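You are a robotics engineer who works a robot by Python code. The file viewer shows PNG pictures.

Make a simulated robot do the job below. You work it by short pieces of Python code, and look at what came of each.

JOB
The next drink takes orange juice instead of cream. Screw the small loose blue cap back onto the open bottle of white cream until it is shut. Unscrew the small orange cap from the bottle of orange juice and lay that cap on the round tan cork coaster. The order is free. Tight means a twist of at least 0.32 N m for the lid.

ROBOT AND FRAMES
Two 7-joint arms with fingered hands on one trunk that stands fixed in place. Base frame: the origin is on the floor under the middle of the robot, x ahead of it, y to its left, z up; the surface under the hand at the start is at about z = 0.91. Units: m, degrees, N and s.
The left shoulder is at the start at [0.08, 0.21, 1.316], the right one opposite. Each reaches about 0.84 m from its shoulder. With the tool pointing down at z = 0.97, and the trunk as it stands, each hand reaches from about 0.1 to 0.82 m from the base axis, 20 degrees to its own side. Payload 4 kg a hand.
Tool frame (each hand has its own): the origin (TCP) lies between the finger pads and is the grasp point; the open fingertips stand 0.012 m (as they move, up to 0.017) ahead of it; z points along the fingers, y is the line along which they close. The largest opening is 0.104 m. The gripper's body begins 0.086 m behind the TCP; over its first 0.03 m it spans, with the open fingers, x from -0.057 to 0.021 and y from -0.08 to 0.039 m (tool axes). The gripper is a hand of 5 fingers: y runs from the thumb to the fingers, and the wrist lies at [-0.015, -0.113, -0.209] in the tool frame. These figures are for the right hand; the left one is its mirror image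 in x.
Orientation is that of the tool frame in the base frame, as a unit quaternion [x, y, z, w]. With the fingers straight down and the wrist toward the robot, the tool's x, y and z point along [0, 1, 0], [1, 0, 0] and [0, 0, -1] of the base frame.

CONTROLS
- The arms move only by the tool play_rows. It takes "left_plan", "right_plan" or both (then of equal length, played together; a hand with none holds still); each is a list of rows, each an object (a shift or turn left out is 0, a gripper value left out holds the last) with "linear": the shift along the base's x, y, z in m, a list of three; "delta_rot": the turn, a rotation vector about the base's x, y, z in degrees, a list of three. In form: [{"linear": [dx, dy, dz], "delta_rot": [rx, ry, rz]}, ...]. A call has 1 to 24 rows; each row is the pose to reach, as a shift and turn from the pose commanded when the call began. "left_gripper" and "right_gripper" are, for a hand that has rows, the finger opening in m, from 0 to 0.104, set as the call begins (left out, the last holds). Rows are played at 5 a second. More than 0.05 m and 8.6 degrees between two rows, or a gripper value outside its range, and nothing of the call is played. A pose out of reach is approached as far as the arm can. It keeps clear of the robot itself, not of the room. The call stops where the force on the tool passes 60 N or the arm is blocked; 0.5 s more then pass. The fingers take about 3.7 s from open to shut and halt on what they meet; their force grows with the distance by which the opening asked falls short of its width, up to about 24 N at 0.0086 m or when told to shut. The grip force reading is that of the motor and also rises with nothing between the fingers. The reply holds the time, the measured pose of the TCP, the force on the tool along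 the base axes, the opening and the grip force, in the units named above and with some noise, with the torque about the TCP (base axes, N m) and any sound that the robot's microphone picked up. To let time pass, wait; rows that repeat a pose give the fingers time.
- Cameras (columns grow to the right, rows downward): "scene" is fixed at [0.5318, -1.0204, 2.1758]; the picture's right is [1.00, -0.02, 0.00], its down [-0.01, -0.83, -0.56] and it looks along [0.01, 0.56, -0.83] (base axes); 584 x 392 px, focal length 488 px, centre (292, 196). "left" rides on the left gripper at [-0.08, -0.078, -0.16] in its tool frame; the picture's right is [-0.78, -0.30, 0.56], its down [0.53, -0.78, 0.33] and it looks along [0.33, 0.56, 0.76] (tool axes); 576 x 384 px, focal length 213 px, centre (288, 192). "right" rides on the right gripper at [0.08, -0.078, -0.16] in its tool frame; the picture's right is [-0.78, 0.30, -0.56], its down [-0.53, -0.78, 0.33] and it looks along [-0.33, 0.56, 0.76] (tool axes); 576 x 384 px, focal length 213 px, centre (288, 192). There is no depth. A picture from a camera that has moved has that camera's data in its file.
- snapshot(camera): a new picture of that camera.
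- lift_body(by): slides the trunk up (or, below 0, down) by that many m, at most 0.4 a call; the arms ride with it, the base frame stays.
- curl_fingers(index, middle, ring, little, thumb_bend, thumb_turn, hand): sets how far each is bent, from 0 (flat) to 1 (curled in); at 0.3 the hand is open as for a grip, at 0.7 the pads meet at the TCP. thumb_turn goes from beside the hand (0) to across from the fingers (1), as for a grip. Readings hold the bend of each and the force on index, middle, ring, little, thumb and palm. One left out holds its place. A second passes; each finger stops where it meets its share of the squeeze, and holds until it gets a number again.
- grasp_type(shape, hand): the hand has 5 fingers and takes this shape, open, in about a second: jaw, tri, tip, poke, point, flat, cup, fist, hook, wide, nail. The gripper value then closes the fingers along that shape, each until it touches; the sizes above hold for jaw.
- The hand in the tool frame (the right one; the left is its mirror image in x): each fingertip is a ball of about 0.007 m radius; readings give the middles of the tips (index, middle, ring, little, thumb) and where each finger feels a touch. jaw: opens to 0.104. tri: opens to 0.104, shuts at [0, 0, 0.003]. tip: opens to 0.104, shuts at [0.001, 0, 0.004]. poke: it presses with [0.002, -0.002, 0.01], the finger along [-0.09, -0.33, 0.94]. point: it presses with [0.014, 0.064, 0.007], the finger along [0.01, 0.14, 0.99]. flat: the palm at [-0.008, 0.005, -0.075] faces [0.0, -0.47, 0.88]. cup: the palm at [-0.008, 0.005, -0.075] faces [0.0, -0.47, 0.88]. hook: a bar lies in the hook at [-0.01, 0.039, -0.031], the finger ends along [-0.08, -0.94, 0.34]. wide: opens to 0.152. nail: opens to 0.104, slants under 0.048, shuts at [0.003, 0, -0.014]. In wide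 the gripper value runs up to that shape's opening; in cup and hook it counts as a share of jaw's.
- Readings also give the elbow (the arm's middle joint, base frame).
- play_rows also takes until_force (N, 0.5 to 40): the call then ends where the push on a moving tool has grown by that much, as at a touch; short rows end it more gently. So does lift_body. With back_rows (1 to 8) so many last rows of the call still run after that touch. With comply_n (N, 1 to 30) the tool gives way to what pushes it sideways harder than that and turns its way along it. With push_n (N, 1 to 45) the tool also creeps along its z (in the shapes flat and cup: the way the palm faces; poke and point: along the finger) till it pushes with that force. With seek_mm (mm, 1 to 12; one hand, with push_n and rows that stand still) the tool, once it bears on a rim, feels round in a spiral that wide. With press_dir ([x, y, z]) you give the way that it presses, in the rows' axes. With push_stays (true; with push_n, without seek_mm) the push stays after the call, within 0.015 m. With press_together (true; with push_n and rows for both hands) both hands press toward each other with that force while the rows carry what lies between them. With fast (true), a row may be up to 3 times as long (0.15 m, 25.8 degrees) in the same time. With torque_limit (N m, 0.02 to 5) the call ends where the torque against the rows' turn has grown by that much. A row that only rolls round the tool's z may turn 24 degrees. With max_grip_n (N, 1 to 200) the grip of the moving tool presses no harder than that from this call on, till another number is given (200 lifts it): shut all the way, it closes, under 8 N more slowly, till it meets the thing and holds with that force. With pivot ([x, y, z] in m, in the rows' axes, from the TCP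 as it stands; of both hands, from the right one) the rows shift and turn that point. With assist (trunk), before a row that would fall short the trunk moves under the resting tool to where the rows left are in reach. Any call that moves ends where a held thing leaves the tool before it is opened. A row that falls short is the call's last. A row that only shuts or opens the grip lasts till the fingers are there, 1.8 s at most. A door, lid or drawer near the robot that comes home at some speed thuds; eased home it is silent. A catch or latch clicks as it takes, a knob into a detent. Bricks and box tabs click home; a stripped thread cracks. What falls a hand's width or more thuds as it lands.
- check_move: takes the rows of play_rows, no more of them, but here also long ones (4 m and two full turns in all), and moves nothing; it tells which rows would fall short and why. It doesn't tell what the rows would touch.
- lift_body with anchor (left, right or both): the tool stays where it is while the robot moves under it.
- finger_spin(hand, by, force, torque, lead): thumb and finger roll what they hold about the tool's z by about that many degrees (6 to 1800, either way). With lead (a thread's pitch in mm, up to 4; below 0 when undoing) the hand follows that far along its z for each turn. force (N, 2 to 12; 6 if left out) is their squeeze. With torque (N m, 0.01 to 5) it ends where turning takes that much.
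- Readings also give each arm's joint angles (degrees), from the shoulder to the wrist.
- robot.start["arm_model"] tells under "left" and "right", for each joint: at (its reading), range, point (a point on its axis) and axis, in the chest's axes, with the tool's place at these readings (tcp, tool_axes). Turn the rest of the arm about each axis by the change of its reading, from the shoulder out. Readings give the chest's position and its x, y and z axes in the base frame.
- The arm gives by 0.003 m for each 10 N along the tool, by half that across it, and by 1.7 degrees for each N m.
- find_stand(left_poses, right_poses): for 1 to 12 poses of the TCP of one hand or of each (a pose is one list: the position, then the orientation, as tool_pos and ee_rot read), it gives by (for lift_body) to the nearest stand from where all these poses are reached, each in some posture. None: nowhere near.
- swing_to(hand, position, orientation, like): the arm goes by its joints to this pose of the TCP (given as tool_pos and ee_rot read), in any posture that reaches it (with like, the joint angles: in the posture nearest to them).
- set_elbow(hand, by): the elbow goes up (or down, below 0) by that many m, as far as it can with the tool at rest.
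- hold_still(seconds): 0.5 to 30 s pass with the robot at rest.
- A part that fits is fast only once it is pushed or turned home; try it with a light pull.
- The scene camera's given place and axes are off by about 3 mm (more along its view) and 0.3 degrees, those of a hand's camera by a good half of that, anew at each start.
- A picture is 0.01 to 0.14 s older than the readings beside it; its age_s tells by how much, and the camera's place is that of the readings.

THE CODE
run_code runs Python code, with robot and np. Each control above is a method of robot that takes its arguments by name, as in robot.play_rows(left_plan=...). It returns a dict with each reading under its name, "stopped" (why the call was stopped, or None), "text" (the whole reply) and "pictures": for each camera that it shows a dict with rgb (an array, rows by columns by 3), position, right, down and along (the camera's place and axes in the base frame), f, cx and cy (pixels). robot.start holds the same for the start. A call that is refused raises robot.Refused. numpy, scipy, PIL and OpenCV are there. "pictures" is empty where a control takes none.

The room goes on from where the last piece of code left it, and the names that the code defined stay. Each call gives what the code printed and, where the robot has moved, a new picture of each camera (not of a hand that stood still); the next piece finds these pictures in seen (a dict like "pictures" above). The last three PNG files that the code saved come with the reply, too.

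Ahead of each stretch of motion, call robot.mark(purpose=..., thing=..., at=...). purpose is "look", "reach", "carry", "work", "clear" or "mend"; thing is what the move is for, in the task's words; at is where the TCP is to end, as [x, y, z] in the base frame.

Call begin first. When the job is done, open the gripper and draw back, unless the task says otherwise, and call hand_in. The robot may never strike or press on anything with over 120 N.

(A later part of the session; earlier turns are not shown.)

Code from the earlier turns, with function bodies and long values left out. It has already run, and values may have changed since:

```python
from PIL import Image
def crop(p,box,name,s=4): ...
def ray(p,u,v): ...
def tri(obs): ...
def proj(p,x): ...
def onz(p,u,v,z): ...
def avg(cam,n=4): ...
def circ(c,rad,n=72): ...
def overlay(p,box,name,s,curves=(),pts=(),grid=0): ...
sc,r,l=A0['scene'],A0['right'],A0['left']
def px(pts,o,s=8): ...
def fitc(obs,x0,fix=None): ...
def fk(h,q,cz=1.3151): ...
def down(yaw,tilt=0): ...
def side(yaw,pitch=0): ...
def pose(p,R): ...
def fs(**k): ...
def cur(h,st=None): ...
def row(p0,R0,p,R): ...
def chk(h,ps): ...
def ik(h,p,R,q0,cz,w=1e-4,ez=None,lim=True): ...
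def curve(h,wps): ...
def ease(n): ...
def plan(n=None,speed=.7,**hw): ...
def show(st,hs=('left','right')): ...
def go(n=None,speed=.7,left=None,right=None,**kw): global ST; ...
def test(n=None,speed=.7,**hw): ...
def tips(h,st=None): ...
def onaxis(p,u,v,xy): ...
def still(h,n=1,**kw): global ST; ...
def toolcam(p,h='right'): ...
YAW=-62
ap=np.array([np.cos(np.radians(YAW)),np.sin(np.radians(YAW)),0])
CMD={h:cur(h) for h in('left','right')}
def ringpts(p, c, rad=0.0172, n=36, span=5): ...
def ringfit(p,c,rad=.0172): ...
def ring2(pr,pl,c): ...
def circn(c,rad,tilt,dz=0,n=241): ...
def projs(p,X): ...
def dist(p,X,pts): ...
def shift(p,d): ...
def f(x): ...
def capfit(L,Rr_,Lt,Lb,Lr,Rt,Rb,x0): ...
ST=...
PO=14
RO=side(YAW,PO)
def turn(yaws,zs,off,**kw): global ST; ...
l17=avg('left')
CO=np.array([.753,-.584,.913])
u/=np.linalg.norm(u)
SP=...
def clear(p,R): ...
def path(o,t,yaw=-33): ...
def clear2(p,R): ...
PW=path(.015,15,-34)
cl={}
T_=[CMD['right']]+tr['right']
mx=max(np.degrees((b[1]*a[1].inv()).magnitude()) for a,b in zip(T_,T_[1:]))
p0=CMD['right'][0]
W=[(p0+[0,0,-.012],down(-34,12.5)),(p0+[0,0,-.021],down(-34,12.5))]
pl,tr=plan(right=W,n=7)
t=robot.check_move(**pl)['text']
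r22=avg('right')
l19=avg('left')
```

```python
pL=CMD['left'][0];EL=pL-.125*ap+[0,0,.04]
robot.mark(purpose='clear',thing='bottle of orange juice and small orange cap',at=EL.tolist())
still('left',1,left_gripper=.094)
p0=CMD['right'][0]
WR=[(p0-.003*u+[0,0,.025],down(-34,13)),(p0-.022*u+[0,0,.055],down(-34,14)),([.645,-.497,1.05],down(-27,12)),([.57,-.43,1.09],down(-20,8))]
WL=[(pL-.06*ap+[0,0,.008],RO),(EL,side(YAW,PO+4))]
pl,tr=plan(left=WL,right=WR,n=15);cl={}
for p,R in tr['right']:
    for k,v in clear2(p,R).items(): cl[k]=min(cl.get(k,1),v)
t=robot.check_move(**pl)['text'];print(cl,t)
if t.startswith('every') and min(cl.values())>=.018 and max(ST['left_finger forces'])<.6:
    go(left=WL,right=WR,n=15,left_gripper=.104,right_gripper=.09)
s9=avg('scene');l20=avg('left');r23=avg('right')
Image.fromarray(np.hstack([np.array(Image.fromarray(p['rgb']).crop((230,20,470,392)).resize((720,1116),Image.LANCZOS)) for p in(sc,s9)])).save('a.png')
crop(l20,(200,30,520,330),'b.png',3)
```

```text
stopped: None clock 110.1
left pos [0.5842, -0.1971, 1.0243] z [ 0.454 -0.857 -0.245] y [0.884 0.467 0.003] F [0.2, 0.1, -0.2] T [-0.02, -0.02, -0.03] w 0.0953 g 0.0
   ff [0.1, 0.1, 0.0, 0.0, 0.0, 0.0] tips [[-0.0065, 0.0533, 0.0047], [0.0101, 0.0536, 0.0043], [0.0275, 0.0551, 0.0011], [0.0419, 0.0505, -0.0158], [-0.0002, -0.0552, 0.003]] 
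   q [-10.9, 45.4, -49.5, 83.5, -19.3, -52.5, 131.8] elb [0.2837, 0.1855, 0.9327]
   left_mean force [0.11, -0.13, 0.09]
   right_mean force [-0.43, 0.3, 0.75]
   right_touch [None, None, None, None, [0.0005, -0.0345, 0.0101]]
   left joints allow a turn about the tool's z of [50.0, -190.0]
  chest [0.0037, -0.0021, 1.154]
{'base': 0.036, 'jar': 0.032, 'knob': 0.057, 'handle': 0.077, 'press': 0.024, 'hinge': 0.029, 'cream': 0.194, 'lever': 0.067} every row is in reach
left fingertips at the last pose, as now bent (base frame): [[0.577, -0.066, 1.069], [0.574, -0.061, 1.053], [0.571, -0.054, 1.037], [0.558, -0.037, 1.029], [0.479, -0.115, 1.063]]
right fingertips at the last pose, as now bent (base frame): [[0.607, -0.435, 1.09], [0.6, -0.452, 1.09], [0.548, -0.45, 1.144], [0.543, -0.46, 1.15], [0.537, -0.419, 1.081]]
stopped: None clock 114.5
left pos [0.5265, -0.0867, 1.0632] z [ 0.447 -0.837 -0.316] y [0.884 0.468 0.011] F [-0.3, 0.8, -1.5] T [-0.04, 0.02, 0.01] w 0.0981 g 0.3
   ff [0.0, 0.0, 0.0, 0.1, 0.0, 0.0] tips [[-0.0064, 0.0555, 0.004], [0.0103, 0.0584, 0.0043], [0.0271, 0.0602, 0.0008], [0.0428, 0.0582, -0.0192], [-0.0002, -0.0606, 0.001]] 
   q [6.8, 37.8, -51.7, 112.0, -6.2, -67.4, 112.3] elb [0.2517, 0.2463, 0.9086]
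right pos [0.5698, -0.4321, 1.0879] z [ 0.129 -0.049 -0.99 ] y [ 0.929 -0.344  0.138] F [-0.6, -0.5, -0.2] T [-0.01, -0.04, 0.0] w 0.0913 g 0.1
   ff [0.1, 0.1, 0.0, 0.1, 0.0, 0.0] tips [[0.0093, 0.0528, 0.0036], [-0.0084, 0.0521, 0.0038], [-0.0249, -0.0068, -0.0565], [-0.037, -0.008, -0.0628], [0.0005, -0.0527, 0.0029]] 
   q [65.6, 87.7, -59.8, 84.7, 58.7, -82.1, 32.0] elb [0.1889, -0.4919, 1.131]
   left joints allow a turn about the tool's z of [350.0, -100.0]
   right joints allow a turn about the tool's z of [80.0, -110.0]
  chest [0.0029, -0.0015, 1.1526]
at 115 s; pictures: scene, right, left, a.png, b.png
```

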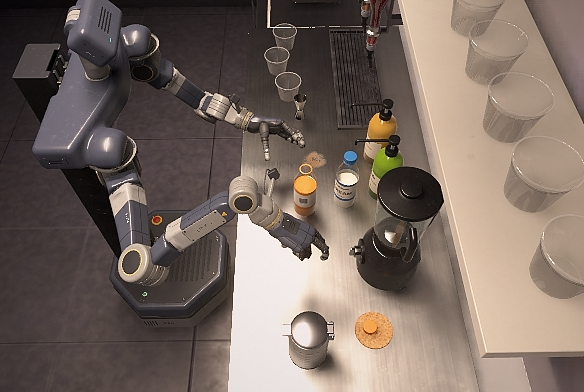

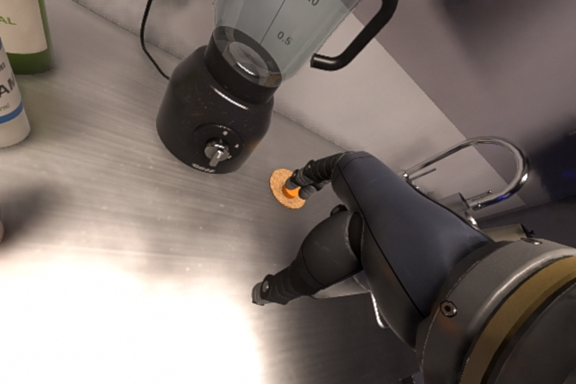

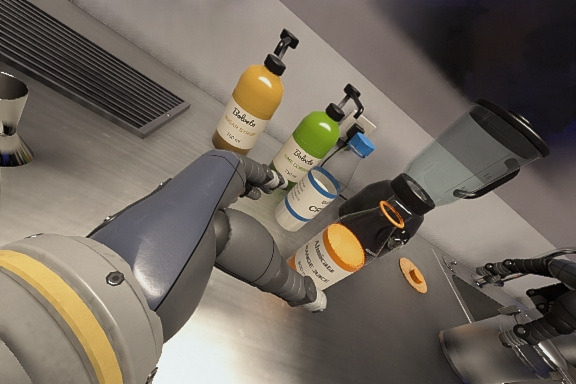

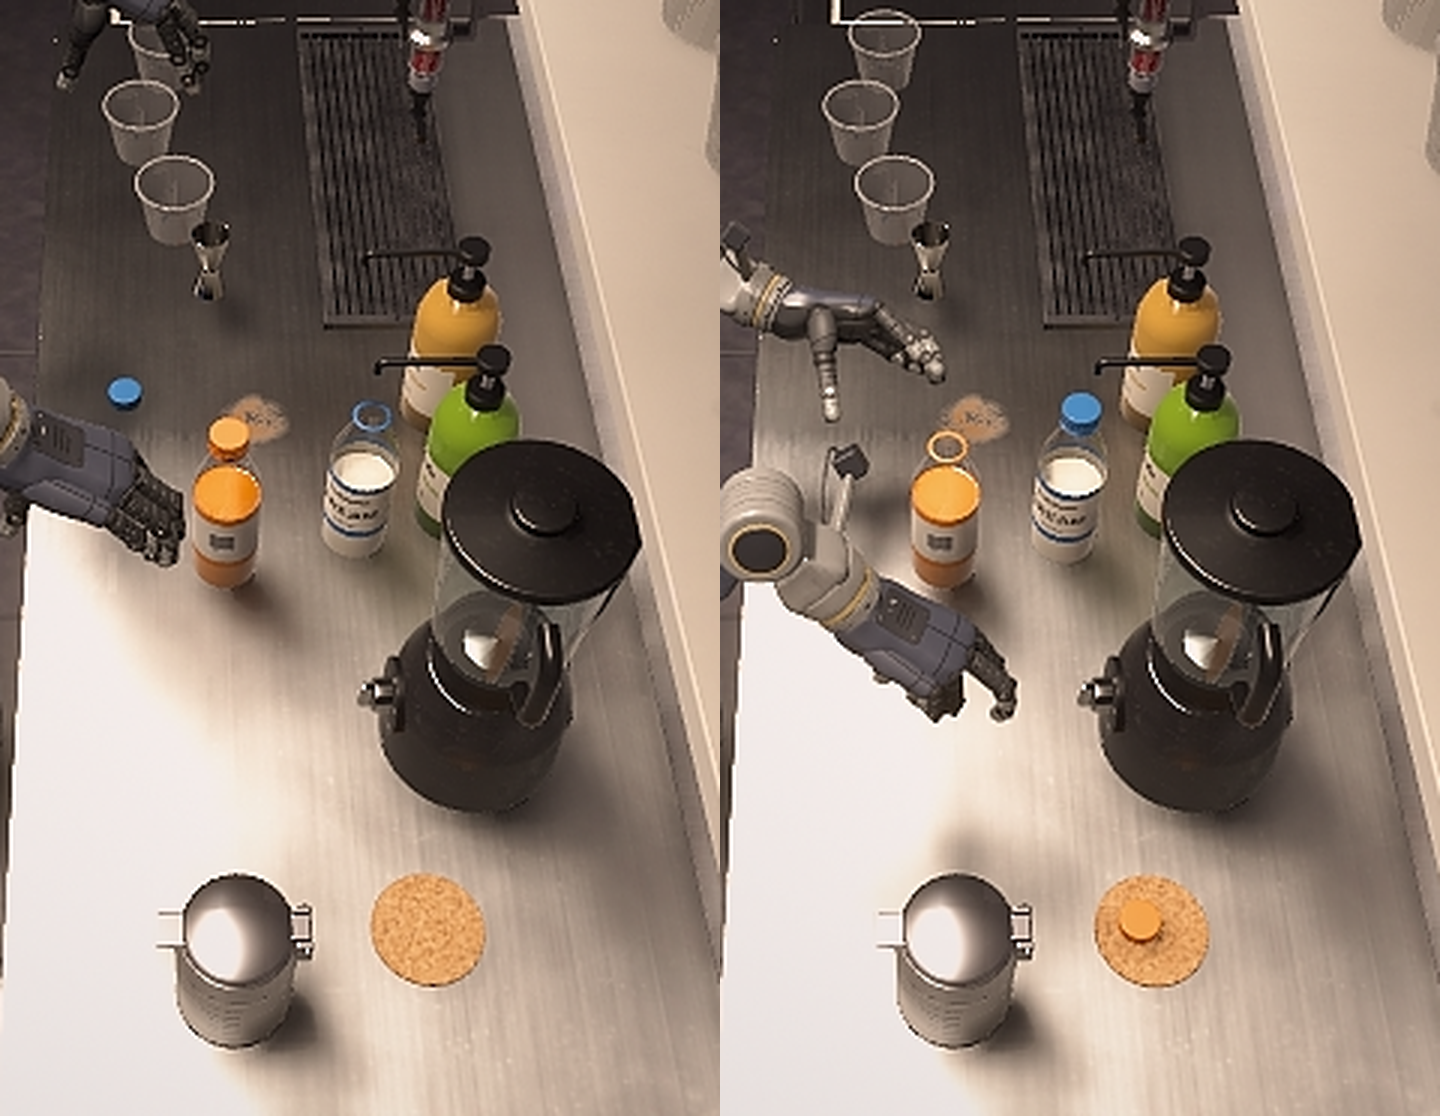

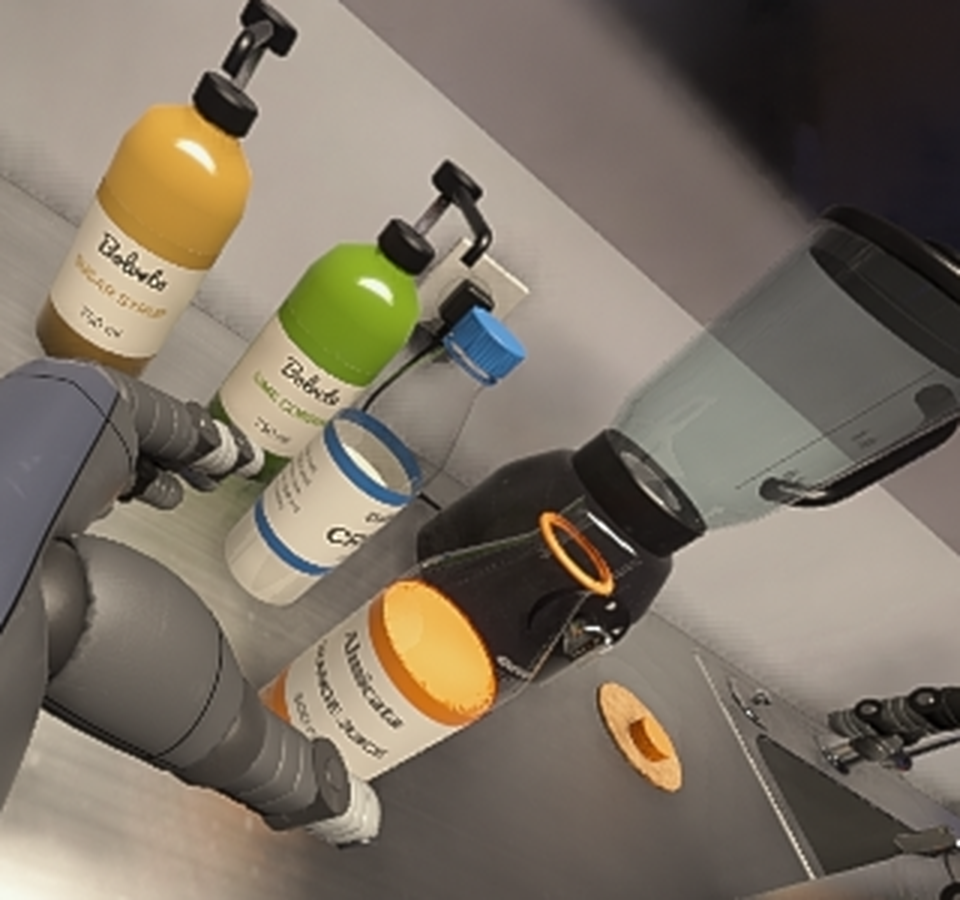

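Request:
hand_in()

```text
Handed in.
```

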